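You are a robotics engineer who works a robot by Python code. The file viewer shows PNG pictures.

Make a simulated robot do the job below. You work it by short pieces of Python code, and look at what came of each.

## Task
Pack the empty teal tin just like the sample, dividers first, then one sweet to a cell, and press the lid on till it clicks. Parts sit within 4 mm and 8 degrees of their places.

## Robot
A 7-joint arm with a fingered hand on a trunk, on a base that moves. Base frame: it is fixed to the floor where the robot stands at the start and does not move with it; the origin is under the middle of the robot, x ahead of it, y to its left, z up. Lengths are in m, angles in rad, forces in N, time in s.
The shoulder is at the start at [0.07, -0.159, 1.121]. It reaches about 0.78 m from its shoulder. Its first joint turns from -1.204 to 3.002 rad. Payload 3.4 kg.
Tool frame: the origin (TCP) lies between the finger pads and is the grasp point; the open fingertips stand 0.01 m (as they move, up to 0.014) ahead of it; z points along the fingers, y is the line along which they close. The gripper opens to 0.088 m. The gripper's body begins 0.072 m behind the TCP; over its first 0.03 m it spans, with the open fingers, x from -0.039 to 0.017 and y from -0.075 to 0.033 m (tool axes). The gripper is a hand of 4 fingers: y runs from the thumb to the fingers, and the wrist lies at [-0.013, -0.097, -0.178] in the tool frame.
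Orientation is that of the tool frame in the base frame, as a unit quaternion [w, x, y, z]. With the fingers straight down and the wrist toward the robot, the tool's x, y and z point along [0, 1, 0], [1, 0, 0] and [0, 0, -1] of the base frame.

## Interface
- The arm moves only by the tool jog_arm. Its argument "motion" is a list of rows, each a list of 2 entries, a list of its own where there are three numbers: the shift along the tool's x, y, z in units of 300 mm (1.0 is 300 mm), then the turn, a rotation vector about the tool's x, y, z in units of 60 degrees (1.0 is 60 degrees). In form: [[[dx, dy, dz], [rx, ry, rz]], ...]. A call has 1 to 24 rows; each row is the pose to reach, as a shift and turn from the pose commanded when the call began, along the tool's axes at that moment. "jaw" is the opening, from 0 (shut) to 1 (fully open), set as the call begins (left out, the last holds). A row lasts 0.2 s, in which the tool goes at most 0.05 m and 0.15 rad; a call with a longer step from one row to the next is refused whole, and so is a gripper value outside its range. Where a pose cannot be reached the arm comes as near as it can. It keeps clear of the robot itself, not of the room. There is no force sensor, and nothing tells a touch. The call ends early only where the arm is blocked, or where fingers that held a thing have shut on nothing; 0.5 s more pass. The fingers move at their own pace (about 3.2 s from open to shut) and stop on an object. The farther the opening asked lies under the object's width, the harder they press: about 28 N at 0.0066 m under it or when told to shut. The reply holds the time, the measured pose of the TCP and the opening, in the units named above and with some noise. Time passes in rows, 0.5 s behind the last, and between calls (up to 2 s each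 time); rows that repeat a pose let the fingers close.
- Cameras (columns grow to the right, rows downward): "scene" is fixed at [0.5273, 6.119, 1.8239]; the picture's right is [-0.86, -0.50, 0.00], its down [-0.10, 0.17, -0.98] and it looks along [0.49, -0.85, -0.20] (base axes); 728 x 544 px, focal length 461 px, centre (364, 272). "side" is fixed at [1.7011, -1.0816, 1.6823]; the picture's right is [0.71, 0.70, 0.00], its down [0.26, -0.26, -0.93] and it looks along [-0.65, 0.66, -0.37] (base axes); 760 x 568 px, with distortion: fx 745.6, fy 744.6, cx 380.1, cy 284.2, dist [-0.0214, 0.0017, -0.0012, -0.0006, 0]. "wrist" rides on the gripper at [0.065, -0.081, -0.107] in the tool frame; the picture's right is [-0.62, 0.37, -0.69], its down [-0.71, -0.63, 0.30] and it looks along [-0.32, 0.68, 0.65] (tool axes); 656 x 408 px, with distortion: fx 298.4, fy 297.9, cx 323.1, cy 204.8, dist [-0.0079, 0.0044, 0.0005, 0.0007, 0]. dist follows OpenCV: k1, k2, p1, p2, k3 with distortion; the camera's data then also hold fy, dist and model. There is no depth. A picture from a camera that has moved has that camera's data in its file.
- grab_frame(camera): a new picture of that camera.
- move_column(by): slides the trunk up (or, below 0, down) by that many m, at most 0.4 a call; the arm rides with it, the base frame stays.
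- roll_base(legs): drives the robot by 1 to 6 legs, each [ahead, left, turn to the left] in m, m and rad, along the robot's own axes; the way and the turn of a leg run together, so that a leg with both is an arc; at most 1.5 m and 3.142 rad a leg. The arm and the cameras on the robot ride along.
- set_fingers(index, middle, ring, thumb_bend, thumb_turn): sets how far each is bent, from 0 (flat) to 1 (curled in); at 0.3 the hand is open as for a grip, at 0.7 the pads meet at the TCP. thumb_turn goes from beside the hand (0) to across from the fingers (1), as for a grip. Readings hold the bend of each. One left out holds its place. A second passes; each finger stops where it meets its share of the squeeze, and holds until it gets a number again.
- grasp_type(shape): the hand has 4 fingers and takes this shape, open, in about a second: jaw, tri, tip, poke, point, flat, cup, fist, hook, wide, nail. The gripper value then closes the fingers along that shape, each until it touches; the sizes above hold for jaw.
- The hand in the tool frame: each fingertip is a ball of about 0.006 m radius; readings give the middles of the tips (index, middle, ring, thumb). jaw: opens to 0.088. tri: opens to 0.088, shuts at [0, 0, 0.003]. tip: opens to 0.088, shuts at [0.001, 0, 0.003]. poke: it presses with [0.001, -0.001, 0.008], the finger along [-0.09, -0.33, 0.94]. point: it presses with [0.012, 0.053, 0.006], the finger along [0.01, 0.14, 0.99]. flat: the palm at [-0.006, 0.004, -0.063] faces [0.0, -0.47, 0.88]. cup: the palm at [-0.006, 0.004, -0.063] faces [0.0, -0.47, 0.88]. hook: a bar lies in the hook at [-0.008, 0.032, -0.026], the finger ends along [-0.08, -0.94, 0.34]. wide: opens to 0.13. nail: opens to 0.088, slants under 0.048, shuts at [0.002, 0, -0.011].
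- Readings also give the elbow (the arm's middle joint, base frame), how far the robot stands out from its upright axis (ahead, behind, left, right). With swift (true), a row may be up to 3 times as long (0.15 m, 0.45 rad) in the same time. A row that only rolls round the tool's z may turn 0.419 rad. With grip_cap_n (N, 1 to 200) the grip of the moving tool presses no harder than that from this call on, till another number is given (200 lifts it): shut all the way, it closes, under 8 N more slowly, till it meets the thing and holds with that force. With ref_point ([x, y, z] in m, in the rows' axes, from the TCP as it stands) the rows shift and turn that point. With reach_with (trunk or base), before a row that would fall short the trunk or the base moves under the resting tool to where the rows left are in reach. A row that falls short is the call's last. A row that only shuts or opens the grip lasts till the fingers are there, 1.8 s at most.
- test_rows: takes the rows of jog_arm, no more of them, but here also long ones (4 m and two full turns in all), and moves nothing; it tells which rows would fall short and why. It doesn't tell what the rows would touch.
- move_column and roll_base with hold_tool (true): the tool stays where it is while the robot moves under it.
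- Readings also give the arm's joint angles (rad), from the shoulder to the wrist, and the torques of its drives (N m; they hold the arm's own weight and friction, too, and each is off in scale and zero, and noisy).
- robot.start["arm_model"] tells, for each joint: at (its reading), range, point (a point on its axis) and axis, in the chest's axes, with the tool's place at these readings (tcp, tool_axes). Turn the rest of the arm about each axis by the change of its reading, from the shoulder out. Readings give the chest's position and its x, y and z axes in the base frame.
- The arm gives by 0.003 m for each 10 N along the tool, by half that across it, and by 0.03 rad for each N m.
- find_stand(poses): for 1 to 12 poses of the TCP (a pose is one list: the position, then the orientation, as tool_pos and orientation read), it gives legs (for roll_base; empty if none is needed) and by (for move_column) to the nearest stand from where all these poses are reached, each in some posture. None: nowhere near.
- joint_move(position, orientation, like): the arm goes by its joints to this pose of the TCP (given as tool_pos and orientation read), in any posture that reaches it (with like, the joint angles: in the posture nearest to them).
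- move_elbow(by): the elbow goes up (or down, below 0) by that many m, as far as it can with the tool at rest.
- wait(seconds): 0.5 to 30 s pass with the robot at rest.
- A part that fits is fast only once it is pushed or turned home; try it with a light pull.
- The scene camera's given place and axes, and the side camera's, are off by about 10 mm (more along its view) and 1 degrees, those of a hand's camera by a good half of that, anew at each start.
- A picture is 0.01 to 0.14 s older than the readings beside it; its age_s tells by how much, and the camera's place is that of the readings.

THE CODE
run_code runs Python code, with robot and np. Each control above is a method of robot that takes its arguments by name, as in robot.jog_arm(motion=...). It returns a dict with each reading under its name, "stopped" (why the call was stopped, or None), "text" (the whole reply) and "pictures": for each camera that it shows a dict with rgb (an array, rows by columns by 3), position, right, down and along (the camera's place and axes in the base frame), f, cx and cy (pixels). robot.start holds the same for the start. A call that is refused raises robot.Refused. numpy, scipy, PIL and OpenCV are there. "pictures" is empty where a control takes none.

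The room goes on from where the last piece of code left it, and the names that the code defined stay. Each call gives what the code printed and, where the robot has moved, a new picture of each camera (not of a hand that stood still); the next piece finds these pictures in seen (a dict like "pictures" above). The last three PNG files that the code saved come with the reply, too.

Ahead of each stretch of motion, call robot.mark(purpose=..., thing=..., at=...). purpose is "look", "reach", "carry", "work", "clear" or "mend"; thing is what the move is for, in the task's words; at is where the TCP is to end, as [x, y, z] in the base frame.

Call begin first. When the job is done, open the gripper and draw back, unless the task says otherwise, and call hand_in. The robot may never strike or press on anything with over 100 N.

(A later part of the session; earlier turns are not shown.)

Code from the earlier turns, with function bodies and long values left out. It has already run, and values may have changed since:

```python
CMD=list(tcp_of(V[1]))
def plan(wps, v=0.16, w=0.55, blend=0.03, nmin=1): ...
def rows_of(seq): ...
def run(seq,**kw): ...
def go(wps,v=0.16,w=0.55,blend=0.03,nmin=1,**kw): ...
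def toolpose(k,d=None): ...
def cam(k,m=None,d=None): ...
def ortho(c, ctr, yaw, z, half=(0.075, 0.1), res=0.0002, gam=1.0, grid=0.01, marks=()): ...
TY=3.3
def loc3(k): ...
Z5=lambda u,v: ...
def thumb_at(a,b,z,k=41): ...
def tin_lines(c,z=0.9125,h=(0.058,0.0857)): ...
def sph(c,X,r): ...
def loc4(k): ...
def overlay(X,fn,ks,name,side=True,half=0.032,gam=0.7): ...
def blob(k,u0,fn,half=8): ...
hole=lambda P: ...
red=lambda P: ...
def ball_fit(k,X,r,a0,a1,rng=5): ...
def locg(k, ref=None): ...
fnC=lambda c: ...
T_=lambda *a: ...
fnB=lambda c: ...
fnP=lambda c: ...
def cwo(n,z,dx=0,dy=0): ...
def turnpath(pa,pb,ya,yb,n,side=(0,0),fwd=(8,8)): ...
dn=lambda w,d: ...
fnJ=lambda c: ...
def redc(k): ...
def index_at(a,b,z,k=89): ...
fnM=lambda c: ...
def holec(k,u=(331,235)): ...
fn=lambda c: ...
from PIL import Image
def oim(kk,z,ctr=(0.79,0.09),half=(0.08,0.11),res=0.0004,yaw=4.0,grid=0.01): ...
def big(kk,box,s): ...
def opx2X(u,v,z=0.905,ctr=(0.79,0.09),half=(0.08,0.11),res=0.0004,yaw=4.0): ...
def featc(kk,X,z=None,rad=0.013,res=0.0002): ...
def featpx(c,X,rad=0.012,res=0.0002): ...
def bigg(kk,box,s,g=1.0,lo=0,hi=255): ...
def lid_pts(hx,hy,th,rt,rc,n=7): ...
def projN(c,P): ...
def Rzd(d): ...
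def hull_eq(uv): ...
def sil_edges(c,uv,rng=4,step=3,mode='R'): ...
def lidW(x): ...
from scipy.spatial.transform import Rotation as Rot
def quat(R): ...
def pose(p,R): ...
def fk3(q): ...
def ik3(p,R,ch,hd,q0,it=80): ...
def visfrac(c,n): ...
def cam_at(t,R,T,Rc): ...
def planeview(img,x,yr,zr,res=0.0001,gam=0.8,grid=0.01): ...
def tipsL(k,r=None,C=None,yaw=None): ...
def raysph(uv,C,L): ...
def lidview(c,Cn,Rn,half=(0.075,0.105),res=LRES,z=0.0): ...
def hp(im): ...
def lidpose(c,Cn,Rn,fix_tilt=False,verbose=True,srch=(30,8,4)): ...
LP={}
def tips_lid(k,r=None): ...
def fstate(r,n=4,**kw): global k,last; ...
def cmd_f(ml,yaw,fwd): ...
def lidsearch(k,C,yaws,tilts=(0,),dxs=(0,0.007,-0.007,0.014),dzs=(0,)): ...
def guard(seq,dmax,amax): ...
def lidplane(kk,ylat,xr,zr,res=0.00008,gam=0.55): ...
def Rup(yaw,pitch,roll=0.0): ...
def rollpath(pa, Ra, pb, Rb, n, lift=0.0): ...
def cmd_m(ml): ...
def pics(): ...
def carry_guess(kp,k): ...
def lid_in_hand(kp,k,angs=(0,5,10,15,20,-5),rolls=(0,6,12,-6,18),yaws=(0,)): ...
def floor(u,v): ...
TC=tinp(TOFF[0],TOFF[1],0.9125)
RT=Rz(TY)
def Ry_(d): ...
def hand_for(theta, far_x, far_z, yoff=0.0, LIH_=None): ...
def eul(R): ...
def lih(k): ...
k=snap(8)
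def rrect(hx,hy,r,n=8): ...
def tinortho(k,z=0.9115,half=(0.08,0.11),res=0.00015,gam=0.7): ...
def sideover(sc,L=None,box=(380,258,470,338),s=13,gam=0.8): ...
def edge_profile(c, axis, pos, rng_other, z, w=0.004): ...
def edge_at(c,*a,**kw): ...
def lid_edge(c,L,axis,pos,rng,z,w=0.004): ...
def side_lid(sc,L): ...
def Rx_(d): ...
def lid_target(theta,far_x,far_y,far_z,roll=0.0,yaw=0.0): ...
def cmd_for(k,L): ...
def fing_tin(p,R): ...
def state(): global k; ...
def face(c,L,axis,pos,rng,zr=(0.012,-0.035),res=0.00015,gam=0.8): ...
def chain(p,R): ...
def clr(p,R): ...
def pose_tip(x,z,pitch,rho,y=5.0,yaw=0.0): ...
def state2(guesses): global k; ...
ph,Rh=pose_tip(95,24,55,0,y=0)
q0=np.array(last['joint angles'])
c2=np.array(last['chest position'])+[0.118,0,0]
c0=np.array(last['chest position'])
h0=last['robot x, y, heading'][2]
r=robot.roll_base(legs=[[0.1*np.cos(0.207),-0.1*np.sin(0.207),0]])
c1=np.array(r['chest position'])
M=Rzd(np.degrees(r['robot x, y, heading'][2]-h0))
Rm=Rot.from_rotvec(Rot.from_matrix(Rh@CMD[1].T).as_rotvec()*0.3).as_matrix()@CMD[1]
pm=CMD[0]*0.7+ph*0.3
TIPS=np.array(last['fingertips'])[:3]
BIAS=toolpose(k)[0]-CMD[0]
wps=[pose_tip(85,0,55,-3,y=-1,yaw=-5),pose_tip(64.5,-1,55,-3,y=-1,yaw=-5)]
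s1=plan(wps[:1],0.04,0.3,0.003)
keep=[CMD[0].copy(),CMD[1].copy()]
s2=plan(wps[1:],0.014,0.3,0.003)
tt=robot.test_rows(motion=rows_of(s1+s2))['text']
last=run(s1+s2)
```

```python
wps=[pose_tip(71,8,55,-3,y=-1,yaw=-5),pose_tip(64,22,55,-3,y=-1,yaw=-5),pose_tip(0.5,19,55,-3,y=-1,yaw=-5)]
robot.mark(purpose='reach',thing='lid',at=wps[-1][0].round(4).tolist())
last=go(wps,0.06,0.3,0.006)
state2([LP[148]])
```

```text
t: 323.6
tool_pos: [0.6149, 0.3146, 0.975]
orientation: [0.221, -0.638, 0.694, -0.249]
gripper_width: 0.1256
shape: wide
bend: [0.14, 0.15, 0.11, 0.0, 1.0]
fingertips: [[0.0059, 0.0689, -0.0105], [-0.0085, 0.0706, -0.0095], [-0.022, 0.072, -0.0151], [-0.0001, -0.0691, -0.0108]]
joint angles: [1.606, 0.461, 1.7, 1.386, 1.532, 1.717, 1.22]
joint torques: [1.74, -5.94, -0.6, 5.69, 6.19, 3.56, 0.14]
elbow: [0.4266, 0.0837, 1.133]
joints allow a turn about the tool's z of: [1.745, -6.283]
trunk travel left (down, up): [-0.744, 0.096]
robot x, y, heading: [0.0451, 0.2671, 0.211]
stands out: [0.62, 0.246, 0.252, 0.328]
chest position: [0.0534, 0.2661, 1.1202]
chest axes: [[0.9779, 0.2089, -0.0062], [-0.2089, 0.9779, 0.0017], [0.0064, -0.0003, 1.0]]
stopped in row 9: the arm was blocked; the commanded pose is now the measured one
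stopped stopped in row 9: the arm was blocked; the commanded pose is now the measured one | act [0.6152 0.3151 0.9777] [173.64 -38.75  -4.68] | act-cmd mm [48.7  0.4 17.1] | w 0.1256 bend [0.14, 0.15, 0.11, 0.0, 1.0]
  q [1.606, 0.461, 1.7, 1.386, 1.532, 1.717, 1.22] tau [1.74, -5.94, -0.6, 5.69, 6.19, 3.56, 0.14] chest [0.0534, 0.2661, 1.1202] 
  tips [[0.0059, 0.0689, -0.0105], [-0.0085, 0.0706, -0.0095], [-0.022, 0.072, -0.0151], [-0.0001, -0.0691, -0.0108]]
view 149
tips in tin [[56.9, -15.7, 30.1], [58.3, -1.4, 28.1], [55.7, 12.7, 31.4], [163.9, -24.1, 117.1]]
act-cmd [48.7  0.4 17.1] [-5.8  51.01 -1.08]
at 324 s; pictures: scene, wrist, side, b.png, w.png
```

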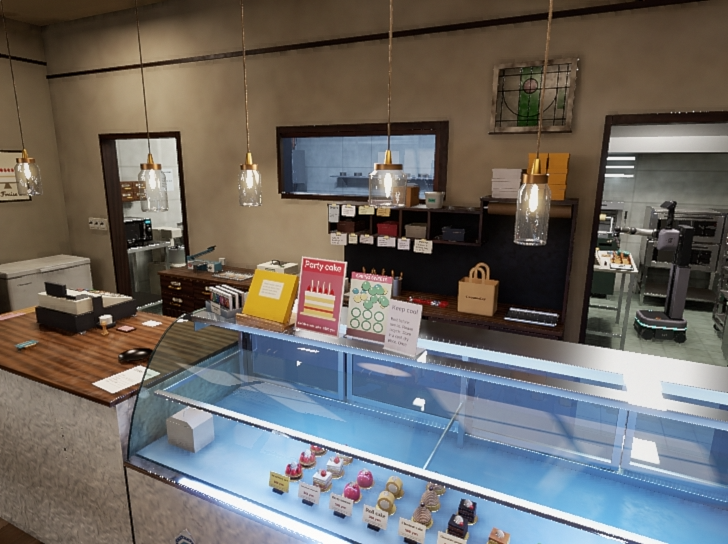

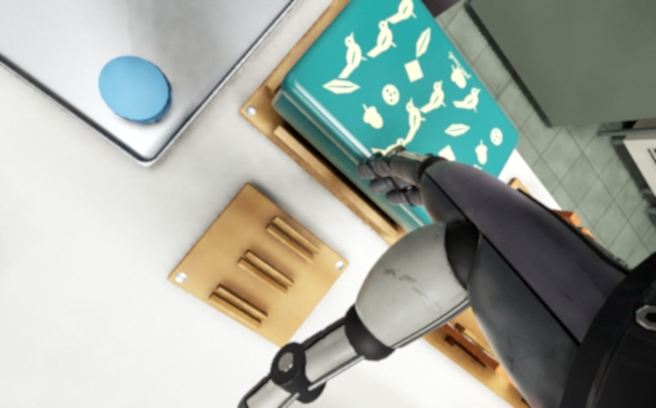

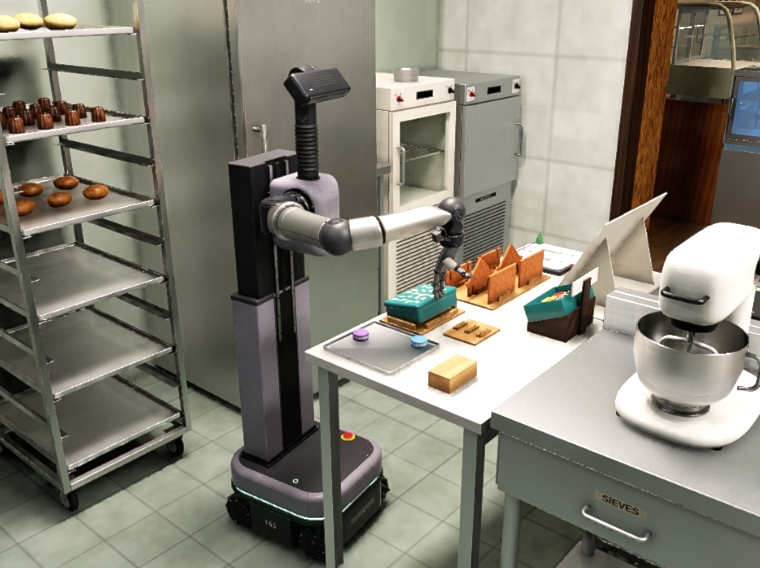

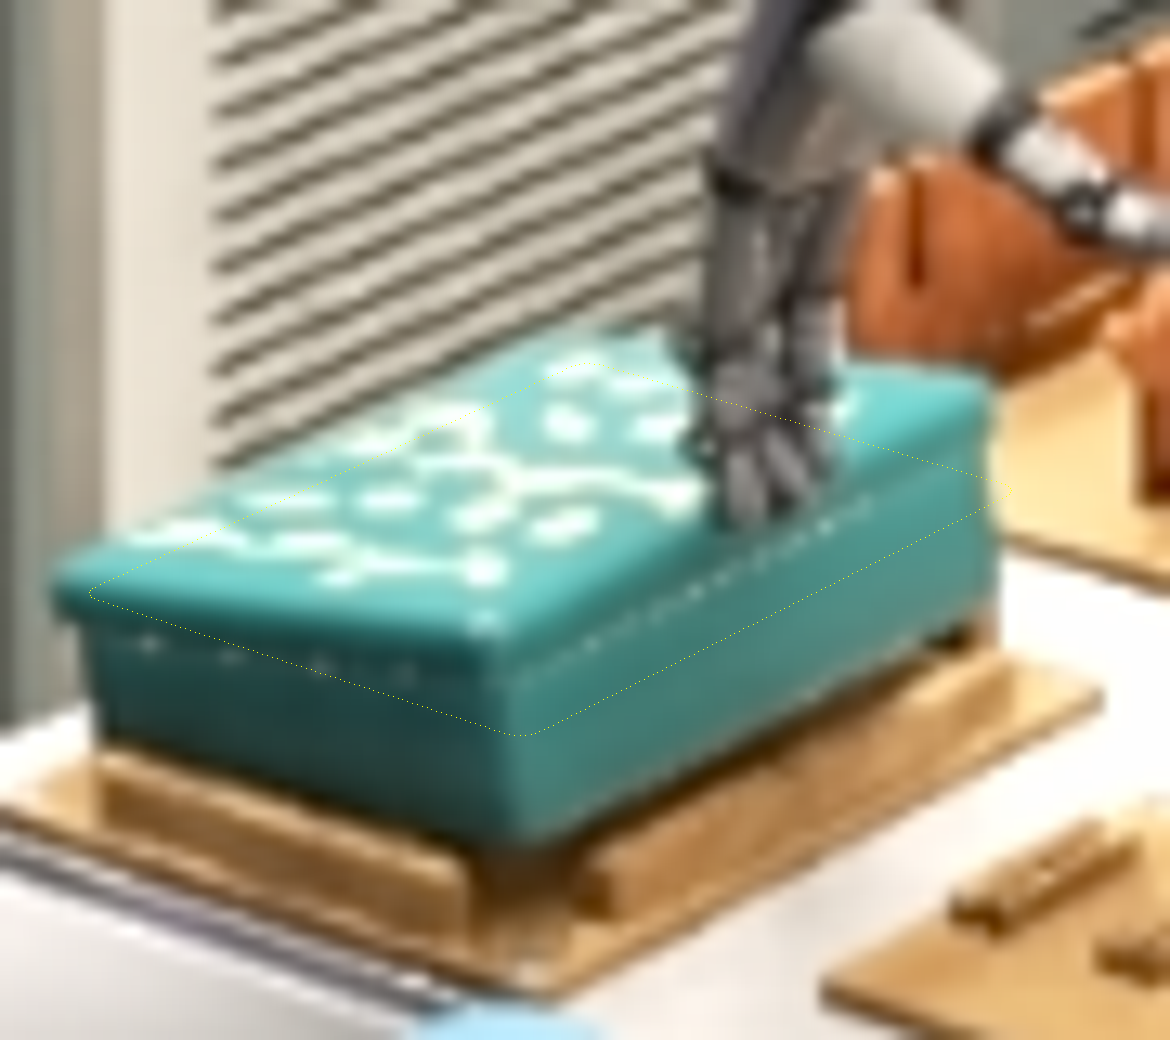

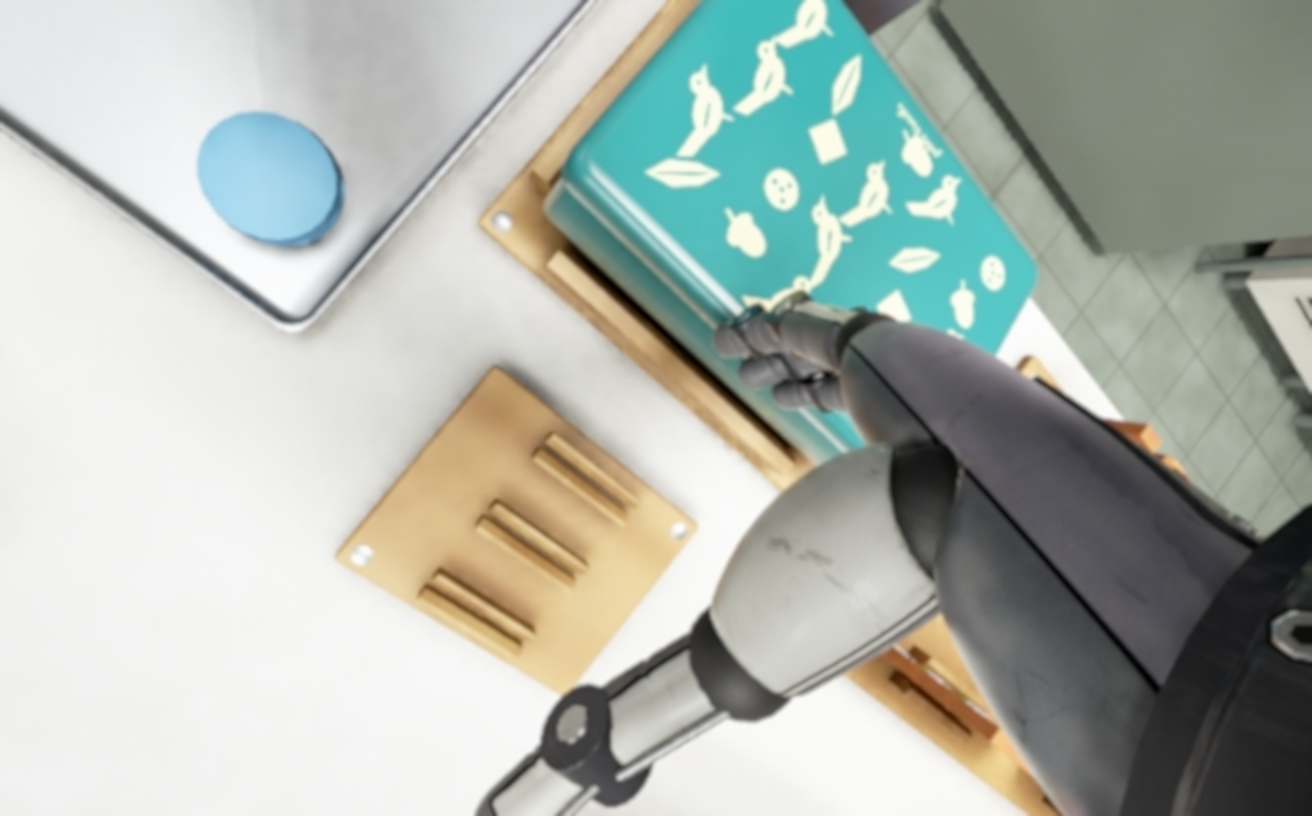

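```python
q_=last['orientation']; 
t149,R149=toolpose(149)
CMD[0]=t149.copy(); CMD[1]=R149.copy()
state2([lid_target(-a,54,-1,z) for a,z in ((12,17),(8,10),(15,22),(0,-7))])
print(toolpose(k)[0],t149)
```

```text
view 150
lid n 14 rms 0.074 C [0.4899 0.3251 0.9297] yaw 3.08 far-up 9.83 left-up 0.09
tips in tin [[56.9, -15.7, 30.1], [58.3, -1.4, 28.1], [55.7, 12.7, 31.4], [163.9, -24.1, 117.1]]
act-cmd [0. 0. 0.] [-5.8  51.01 -1.08]
corners FL FR NR NL [[53.7, 86.1, 14.7], [53.0, -88.3, 14.5], [-63.6, -87.9, -5.8], [-63.0, 86.5, -5.5]]
side shift (array([-0.37,  2.61]), np.float64(0.3))
[0.6152 0.3151 0.9777] [0.6152 0.3151 0.9777]
at 324 s; pictures: b.png, w.png
```

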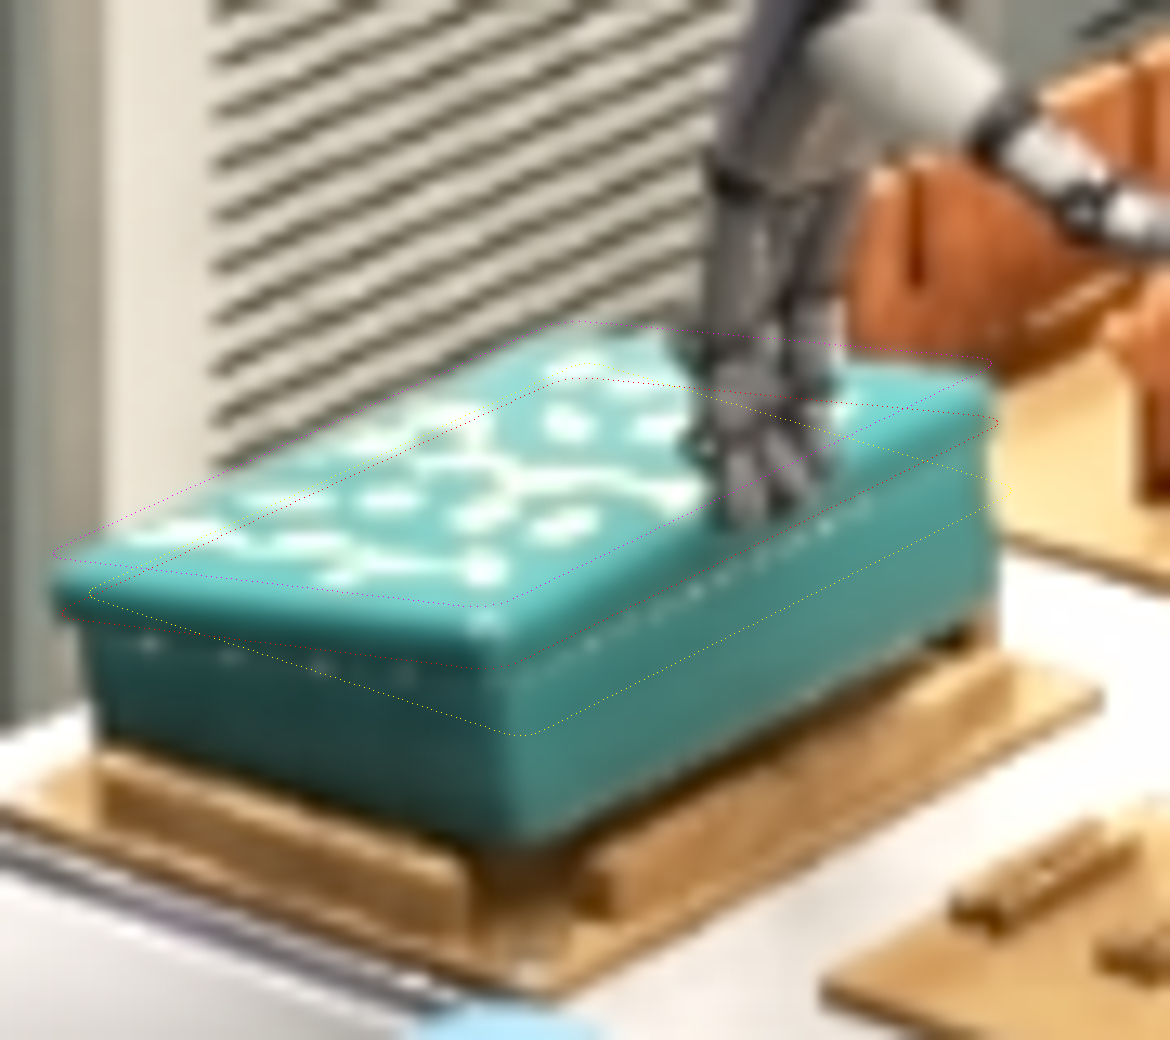

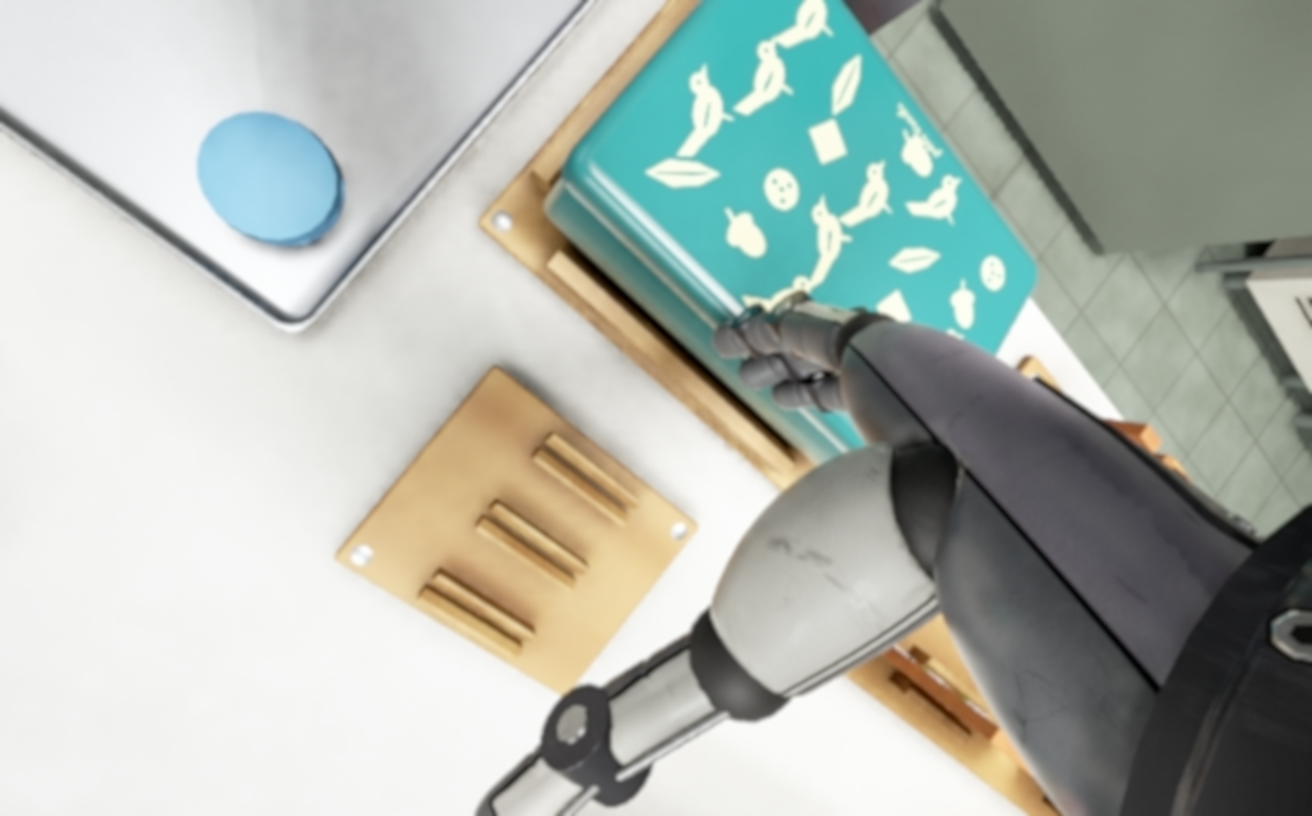

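```python
print(robot.test_rows(motion=[[[0,0,0],[0,0,0]]])['text']); print((np.array(last['fingertips'])@R149.T+t149).round(4))
P0=CMD[0].copy(); RR=CMD[1].copy()
wps=[(P0+RT@np.array(d)/1000,RR) for d in [(5.5,0,-10),(10.5,0,-22),(21,0,-23)]]
robot.mark(purpose='mend',thing='tin',at=wps[-1][0].round(4).tolist())
last=go(wps,0.014,0.3,0.003)
state2([LP[148],LP[150]])
```

```text
every row is in reach
fingertips at the last pose, as now bent (base frame): [[0.543, 0.313, 0.938], [0.543, 0.328, 0.937], [0.54, 0.342, 0.938], [0.654, 0.315, 1.022]]
[[0.5547 0.314  0.9426]
 [0.5553 0.3284 0.9406]
 [0.5518 0.3423 0.9439]
 [0.662  0.3117 1.0296]]
stopped None | act [0.6265 0.3184 0.9537] [175.18 -36.97  -4.09] | act-cmd mm [-9.6  2.1 -1. ] | w 0.1269 bend [0.13, 0.15, 0.14, 0.01, 1.0]
  q [1.574, 0.41, 1.67, 1.262, 1.529, 1.686, 1.126] tau [7.44, -1.42, 2.0, 0.65, 1.08, 0.87, 0.0] chest [0.0478, 0.2653, 1.1211] 
  tips [[0.0033, 0.0699, -0.0125], [-0.0078, 0.0708, -0.0115], [-0.0227, 0.0692, -0.0121], [-0.0001, -0.0691, -0.0108]]
view 151
lid n 15 rms 0.09 C [0.4982 0.3262 0.9197] yaw 3.01 far-up -1.28 left-up 0.17
tips in tin [[65.6, -11.5, 9.0], [66.9, -0.5, 7.4], [69.6, 14.2, 8.6], [177.2, -20.4, 91.5]]
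act-cmd [-9.6  2.1 -1. ] [-5.41 52.84 -1.96]
corners FL FR NR NL [[60.6, 86.7, -6.8], [59.7, -87.7, -7.3], [-58.7, -87.1, -4.7], [-57.8, 87.3, -4.2]]
side shift (array([-1.7 ,  1.35]), np.float64(0.433))
at 327 s; pictures: scene, wrist, side, b.png, w.png
```

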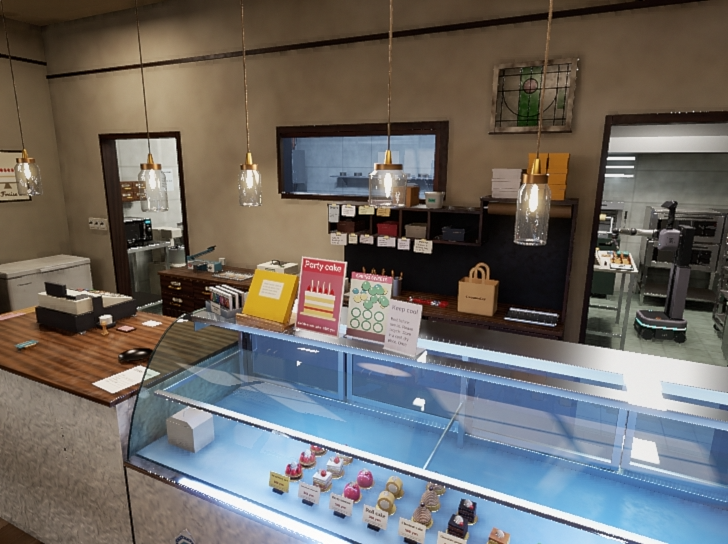

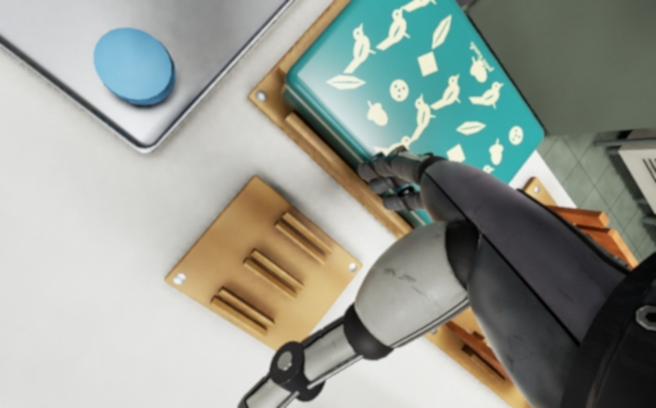

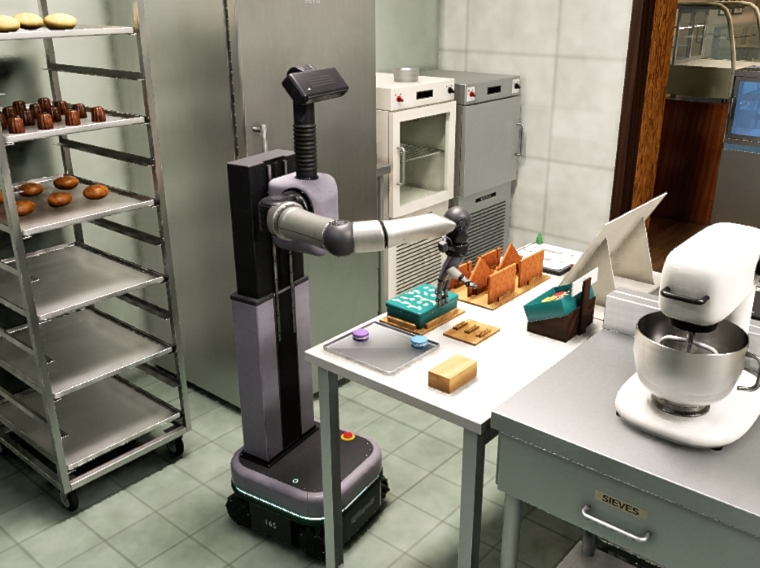

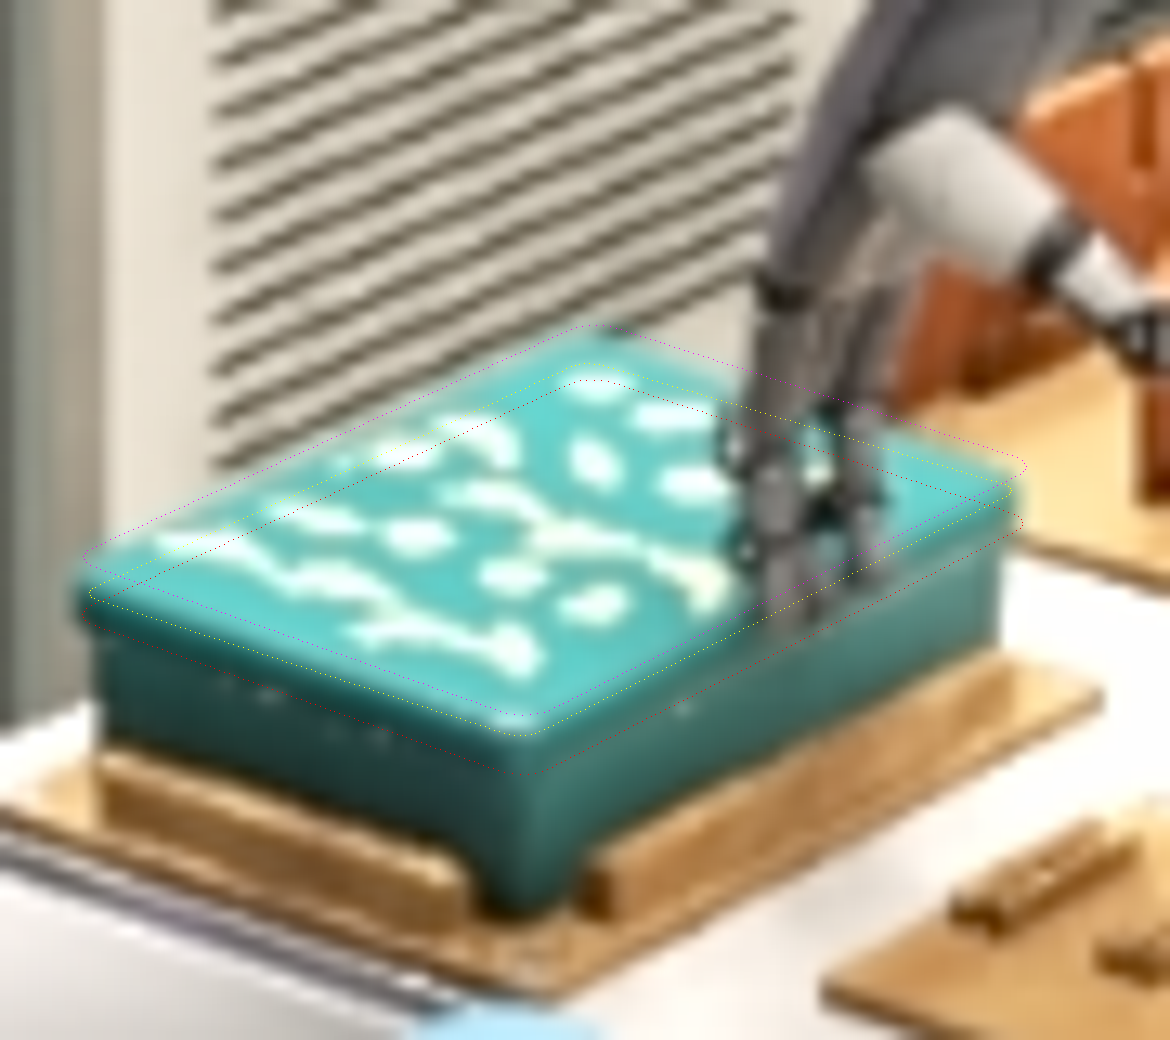

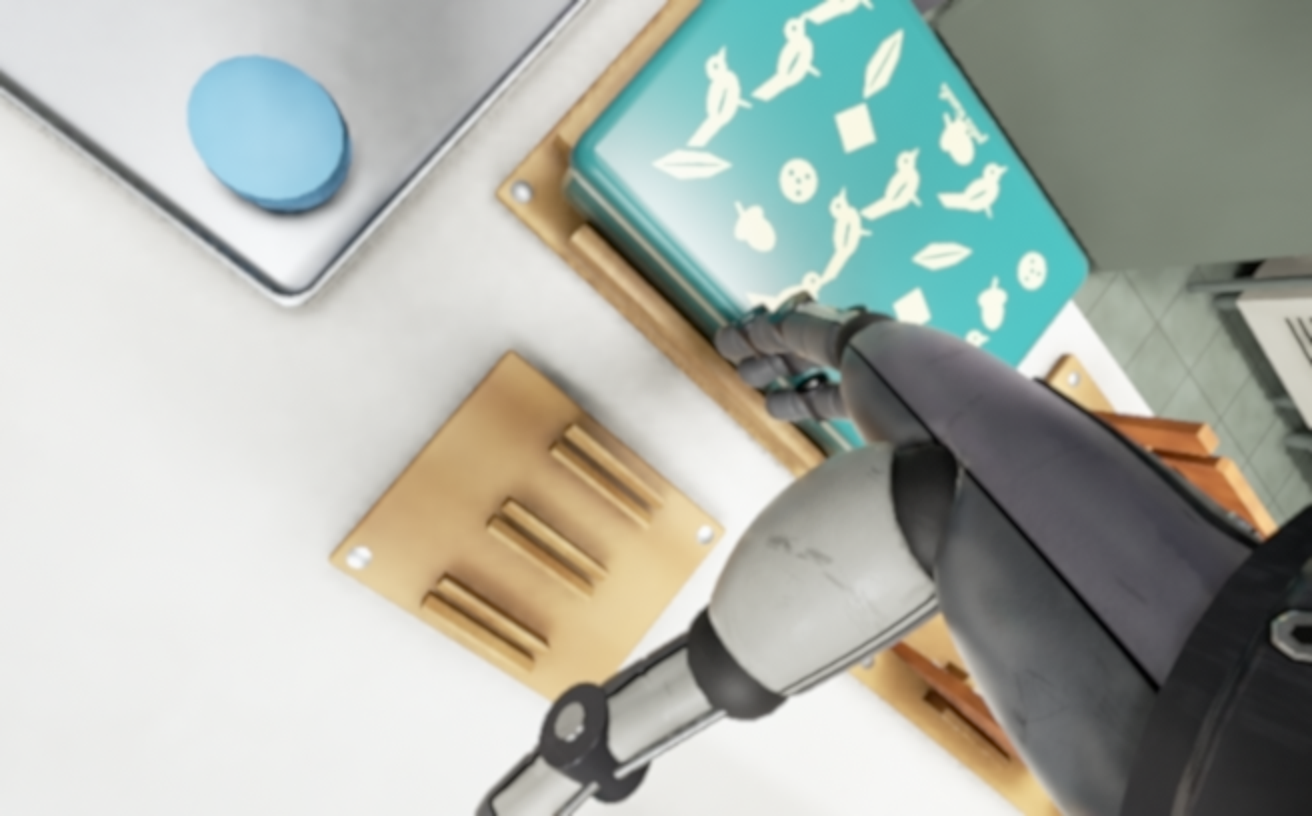

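```python
import re,ast
def tt_tips(d):
    t=robot.test_rows(motion=[[(np.array(d)/0.3).tolist(),[0,0,0]]])['text']
    return np.array(ast.literal_eval(t[t.index('(base frame): ')+14:].strip()))
ax=[];ms=[]
for i in range(3):
    e=np.zeros(3);e[i]=1.0+0.0137*i; a,b=tt_tips(e),tt_tips(-e); ax.append((a-b).mean(0)/2/e[i]); ms.append((a+b)/2)
U,_,Vt=np.linalg.svd(np.array(ax).T); Rc_=U@Vt
pc_=(np.mean(ms,0)-np.array(last['fingertips'])@Rc_.T); print(pc_.round(4),eul(Rc_),last['tool_pos'],toolpose(k)[0])
CMD[0]=pc_.mean(0);CMD[1]=Rc_; BIAS=np.array([0.0007,0,0.0026])
print('commanded tips',((TIPS@CMD[1].T+CMD[0]+BIAS-TC)@RT*1000).round(1).tolist())
```

```text
[[0.6257 0.3171 0.9478]
 [0.6258 0.318  0.9479]
 [0.626  0.3182 0.9482]
 [0.6258 0.3176 0.9475]] [-5.92 52.16 -2.95] [0.6253, 0.3184, 0.9523] [0.6265 0.3184 0.9537]
commanded tips [[66.0, -15.1, 5.1], [66.6, -0.1, 4.2], [66.2, 13.6, 6.0]]
at 327 s; pictures: scene, wrist, side
```

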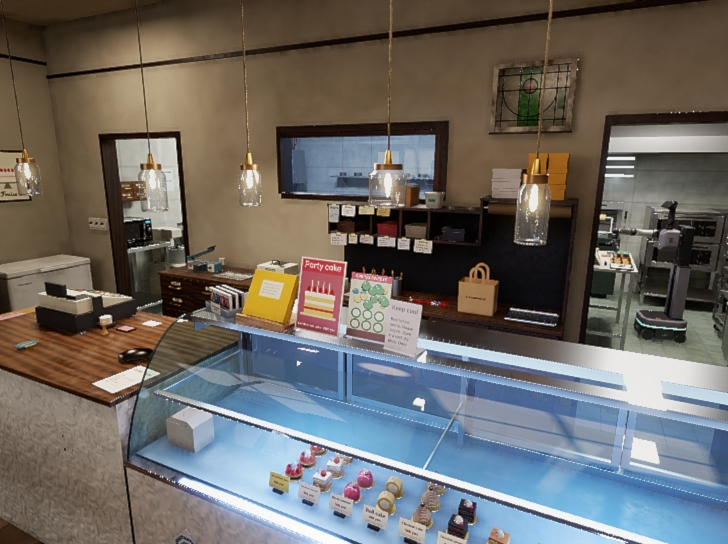

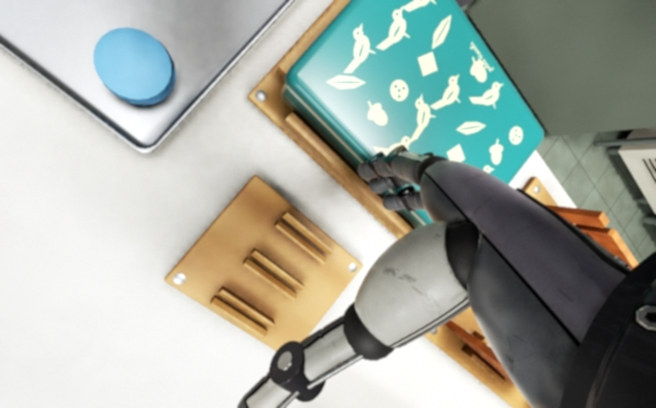

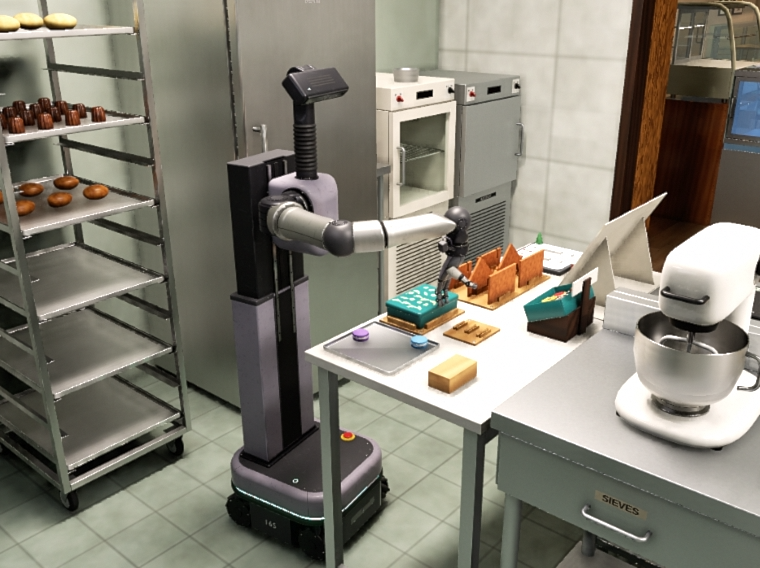

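```python
wps=[pose_tip(80,10,53,-3,y=-1,yaw=-6),pose_tip(77,30,55,-3,y=-1,yaw=-5)]
robot.mark(purpose='mend',thing='lid',at=wps[-1][0].round(4).tolist())
last=go(wps,0.04,0.3,0.004)
state2([LP[151]])
```

```text
stopped None | act [0.6376 0.3199 0.9739] [178.08 -34.92  -4.09] | act-cmd mm [-0.8 -0.5  4.1] | w 0.125 bend [0.16, 0.18, 0.14, 0.0, 1.0]
  q [1.618, 0.332, 1.669, 1.101, 1.56, 1.756, 1.011] tau [14.85, -0.92, 4.84, -0.96, 0.04, 0.21, 0.01] chest [0.0477, 0.2653, 1.1211] 
  tips [[0.0049, 0.0675, -0.0095], [-0.0091, 0.0684, -0.0091], [-0.0227, 0.0692, -0.0121], [0.0001, -0.0677, -0.0097]]
view 152
lid n 14 rms 0.075 C [0.4981 0.3252 0.921 ] yaw 2.87 far-up 0.19 left-up 0.03
tips in tin [[79.0, -15.9, 30.7], [79.7, -2.0, 29.2], [78.5, 11.9, 30.4], [190.0, -16.5, 108.1]]
act-cmd [-0.8 -0.5  4.1] [-5.84 54.88 -5.21]
corners FL FR NR NL [[61.0, 85.5, -4.2], [59.7, -88.9, -4.3], [-58.7, -88.0, -4.7], [-57.4, 86.4, -4.6]]
side shift (array([-1.18,  2.19]), np.float64(0.5))
at 329 s; pictures: scene, wrist, side, b.png, w.png
```

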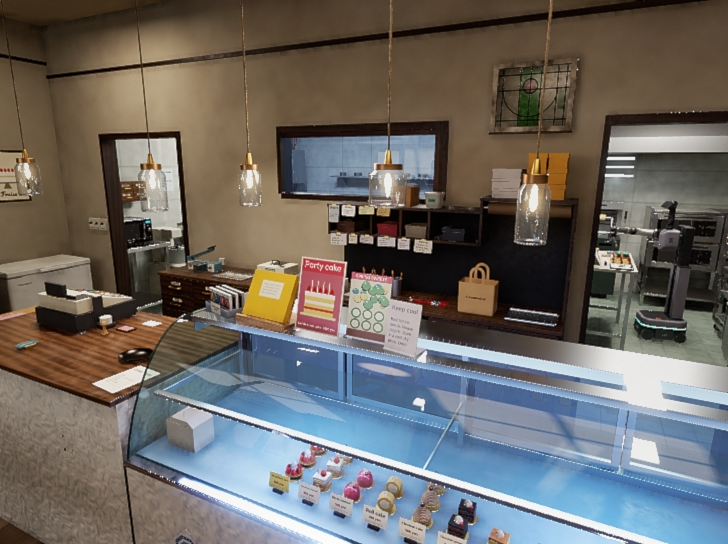

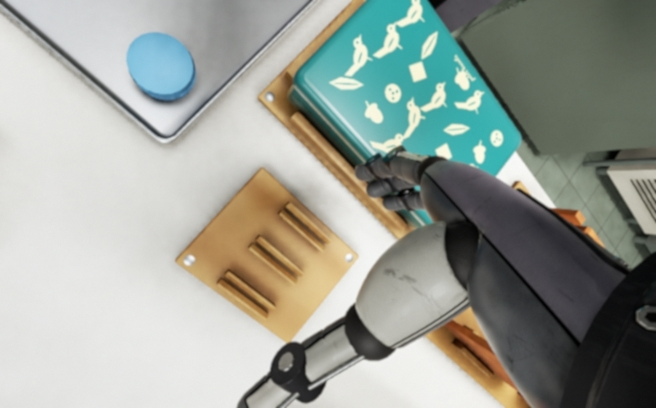

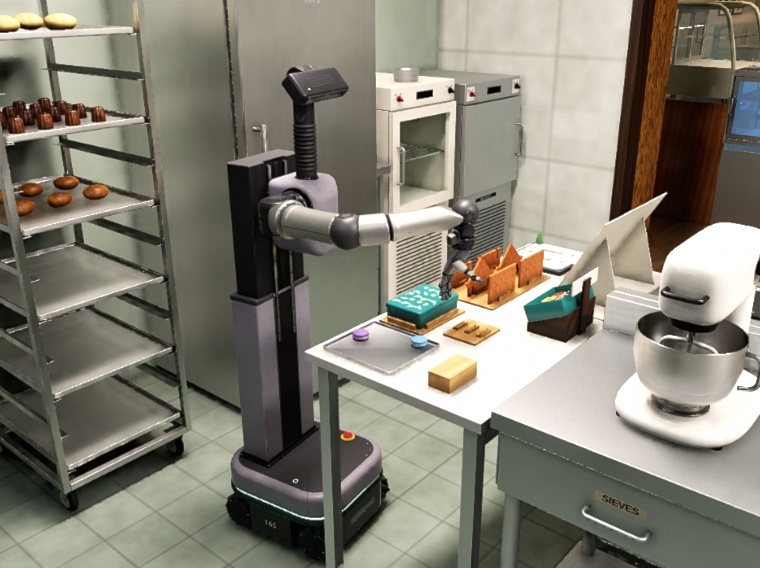

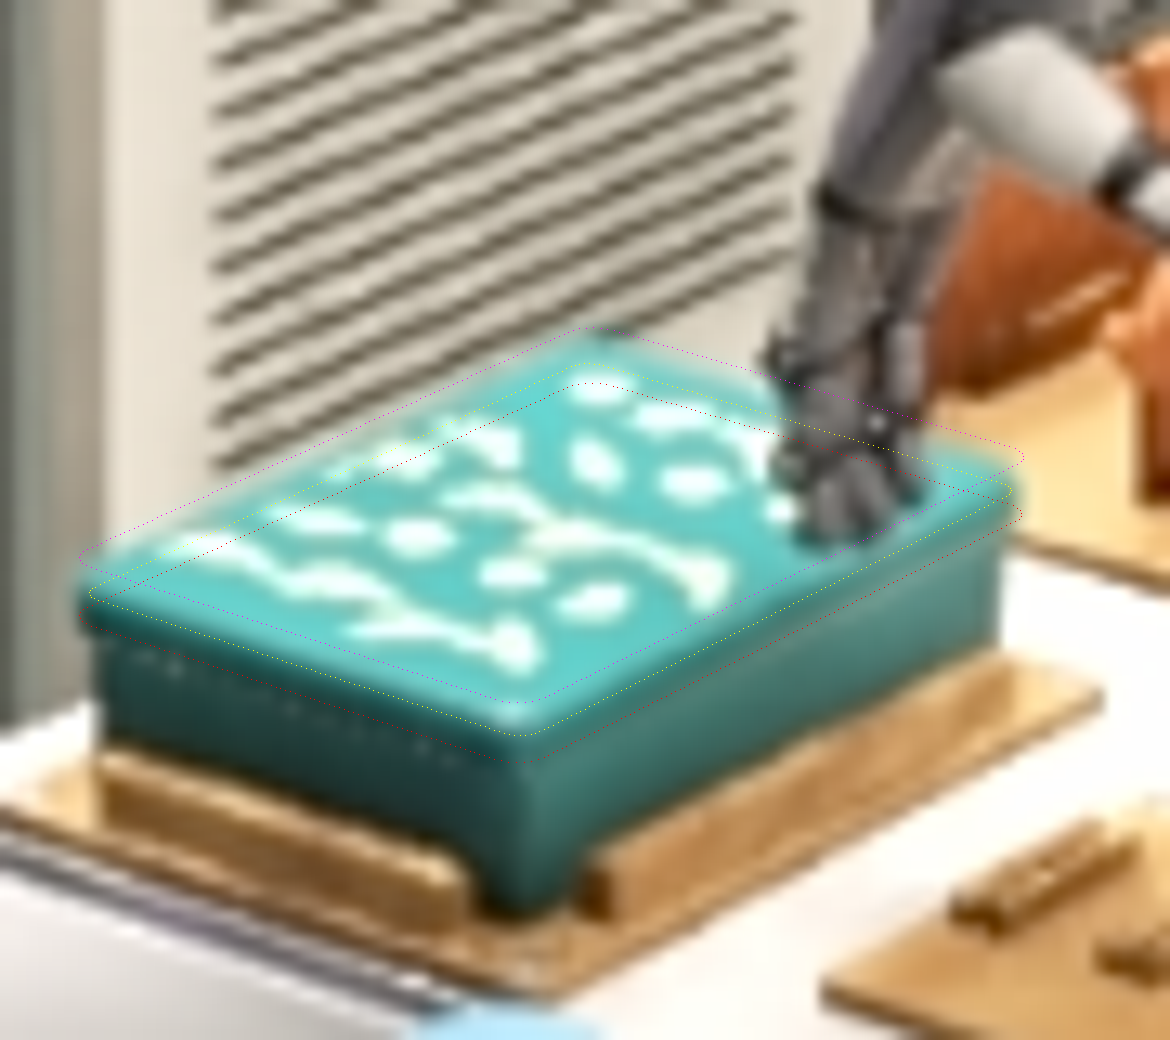

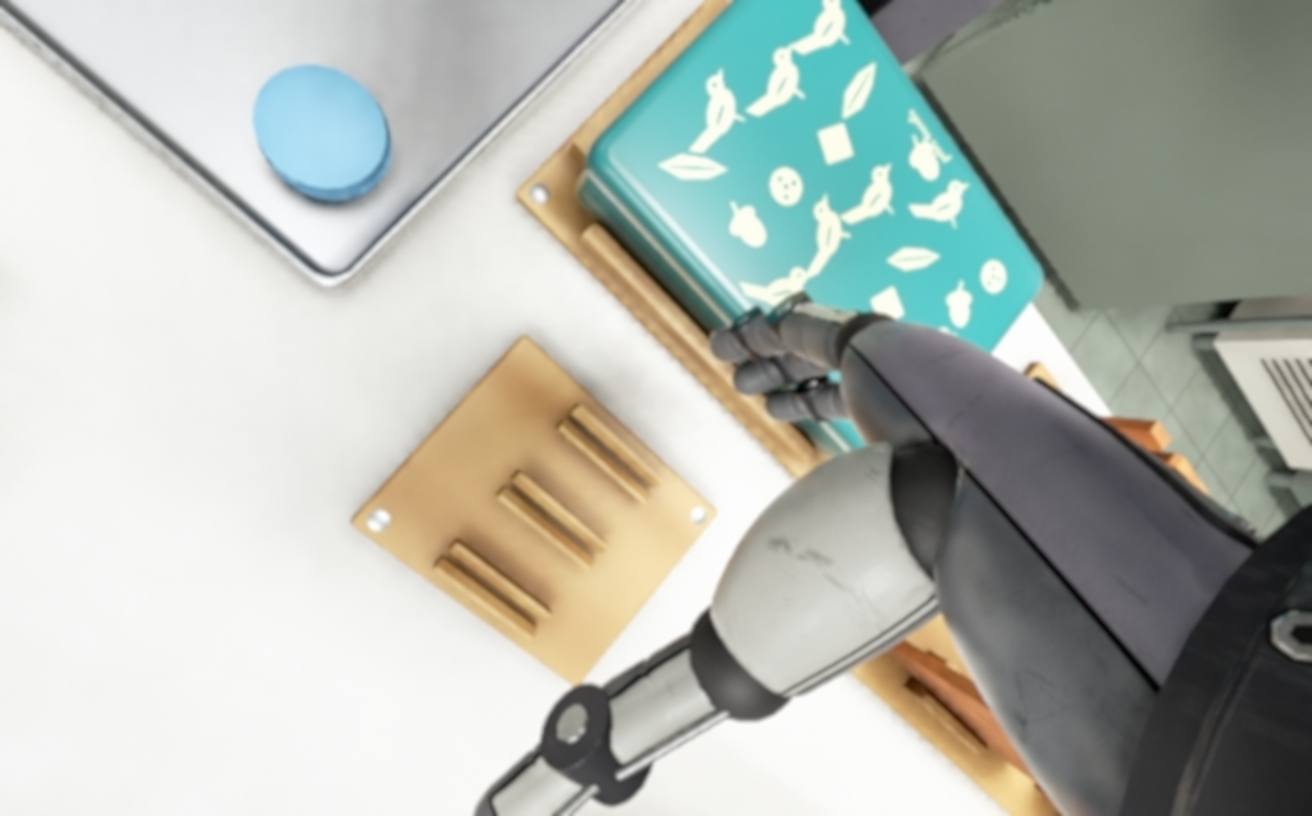

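```python
def tv(kk,z,ctr=(-0.04,-0.04),half=(0.03,0.055),res=0.00016):
    c_=TC+RT@np.array([ctr[0],ctr[1],0]); return np.array(ortho(cam(kk),c_,TY,z,half,res,0.6))
rows=[np.hstack([tv(kk,0.9115),tv(kk,0.890)]) for kk in (101,141,145,146)]
Image.fromarray(np.vstack(rows)).save('a.png')
for kk in (101,141,145,146): print(kk,((cam(kk)['position']-TC)@RT*1000).round(1))
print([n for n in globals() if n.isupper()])
```

```text
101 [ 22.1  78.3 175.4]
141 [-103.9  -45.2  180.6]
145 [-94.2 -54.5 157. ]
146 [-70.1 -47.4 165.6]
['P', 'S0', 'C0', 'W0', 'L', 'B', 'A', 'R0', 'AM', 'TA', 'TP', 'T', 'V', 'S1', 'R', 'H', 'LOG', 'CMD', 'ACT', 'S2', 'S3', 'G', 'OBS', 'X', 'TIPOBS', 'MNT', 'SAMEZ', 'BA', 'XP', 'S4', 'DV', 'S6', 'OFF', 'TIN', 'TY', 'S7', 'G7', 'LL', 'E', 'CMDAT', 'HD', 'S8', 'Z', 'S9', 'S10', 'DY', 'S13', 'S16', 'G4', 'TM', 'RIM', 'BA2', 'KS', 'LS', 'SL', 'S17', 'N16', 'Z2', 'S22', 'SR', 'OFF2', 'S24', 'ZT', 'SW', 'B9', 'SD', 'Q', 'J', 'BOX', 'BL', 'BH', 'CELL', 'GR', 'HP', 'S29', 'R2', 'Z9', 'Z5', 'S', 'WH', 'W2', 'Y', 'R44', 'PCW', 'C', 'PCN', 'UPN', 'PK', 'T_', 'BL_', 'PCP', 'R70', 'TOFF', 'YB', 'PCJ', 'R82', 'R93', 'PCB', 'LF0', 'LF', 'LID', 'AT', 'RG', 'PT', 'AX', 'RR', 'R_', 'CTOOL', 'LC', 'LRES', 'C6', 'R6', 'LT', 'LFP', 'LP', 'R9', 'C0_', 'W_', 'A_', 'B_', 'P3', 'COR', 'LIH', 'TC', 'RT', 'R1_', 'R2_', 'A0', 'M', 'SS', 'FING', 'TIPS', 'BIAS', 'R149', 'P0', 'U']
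at 329 s; pictures: a.png
```

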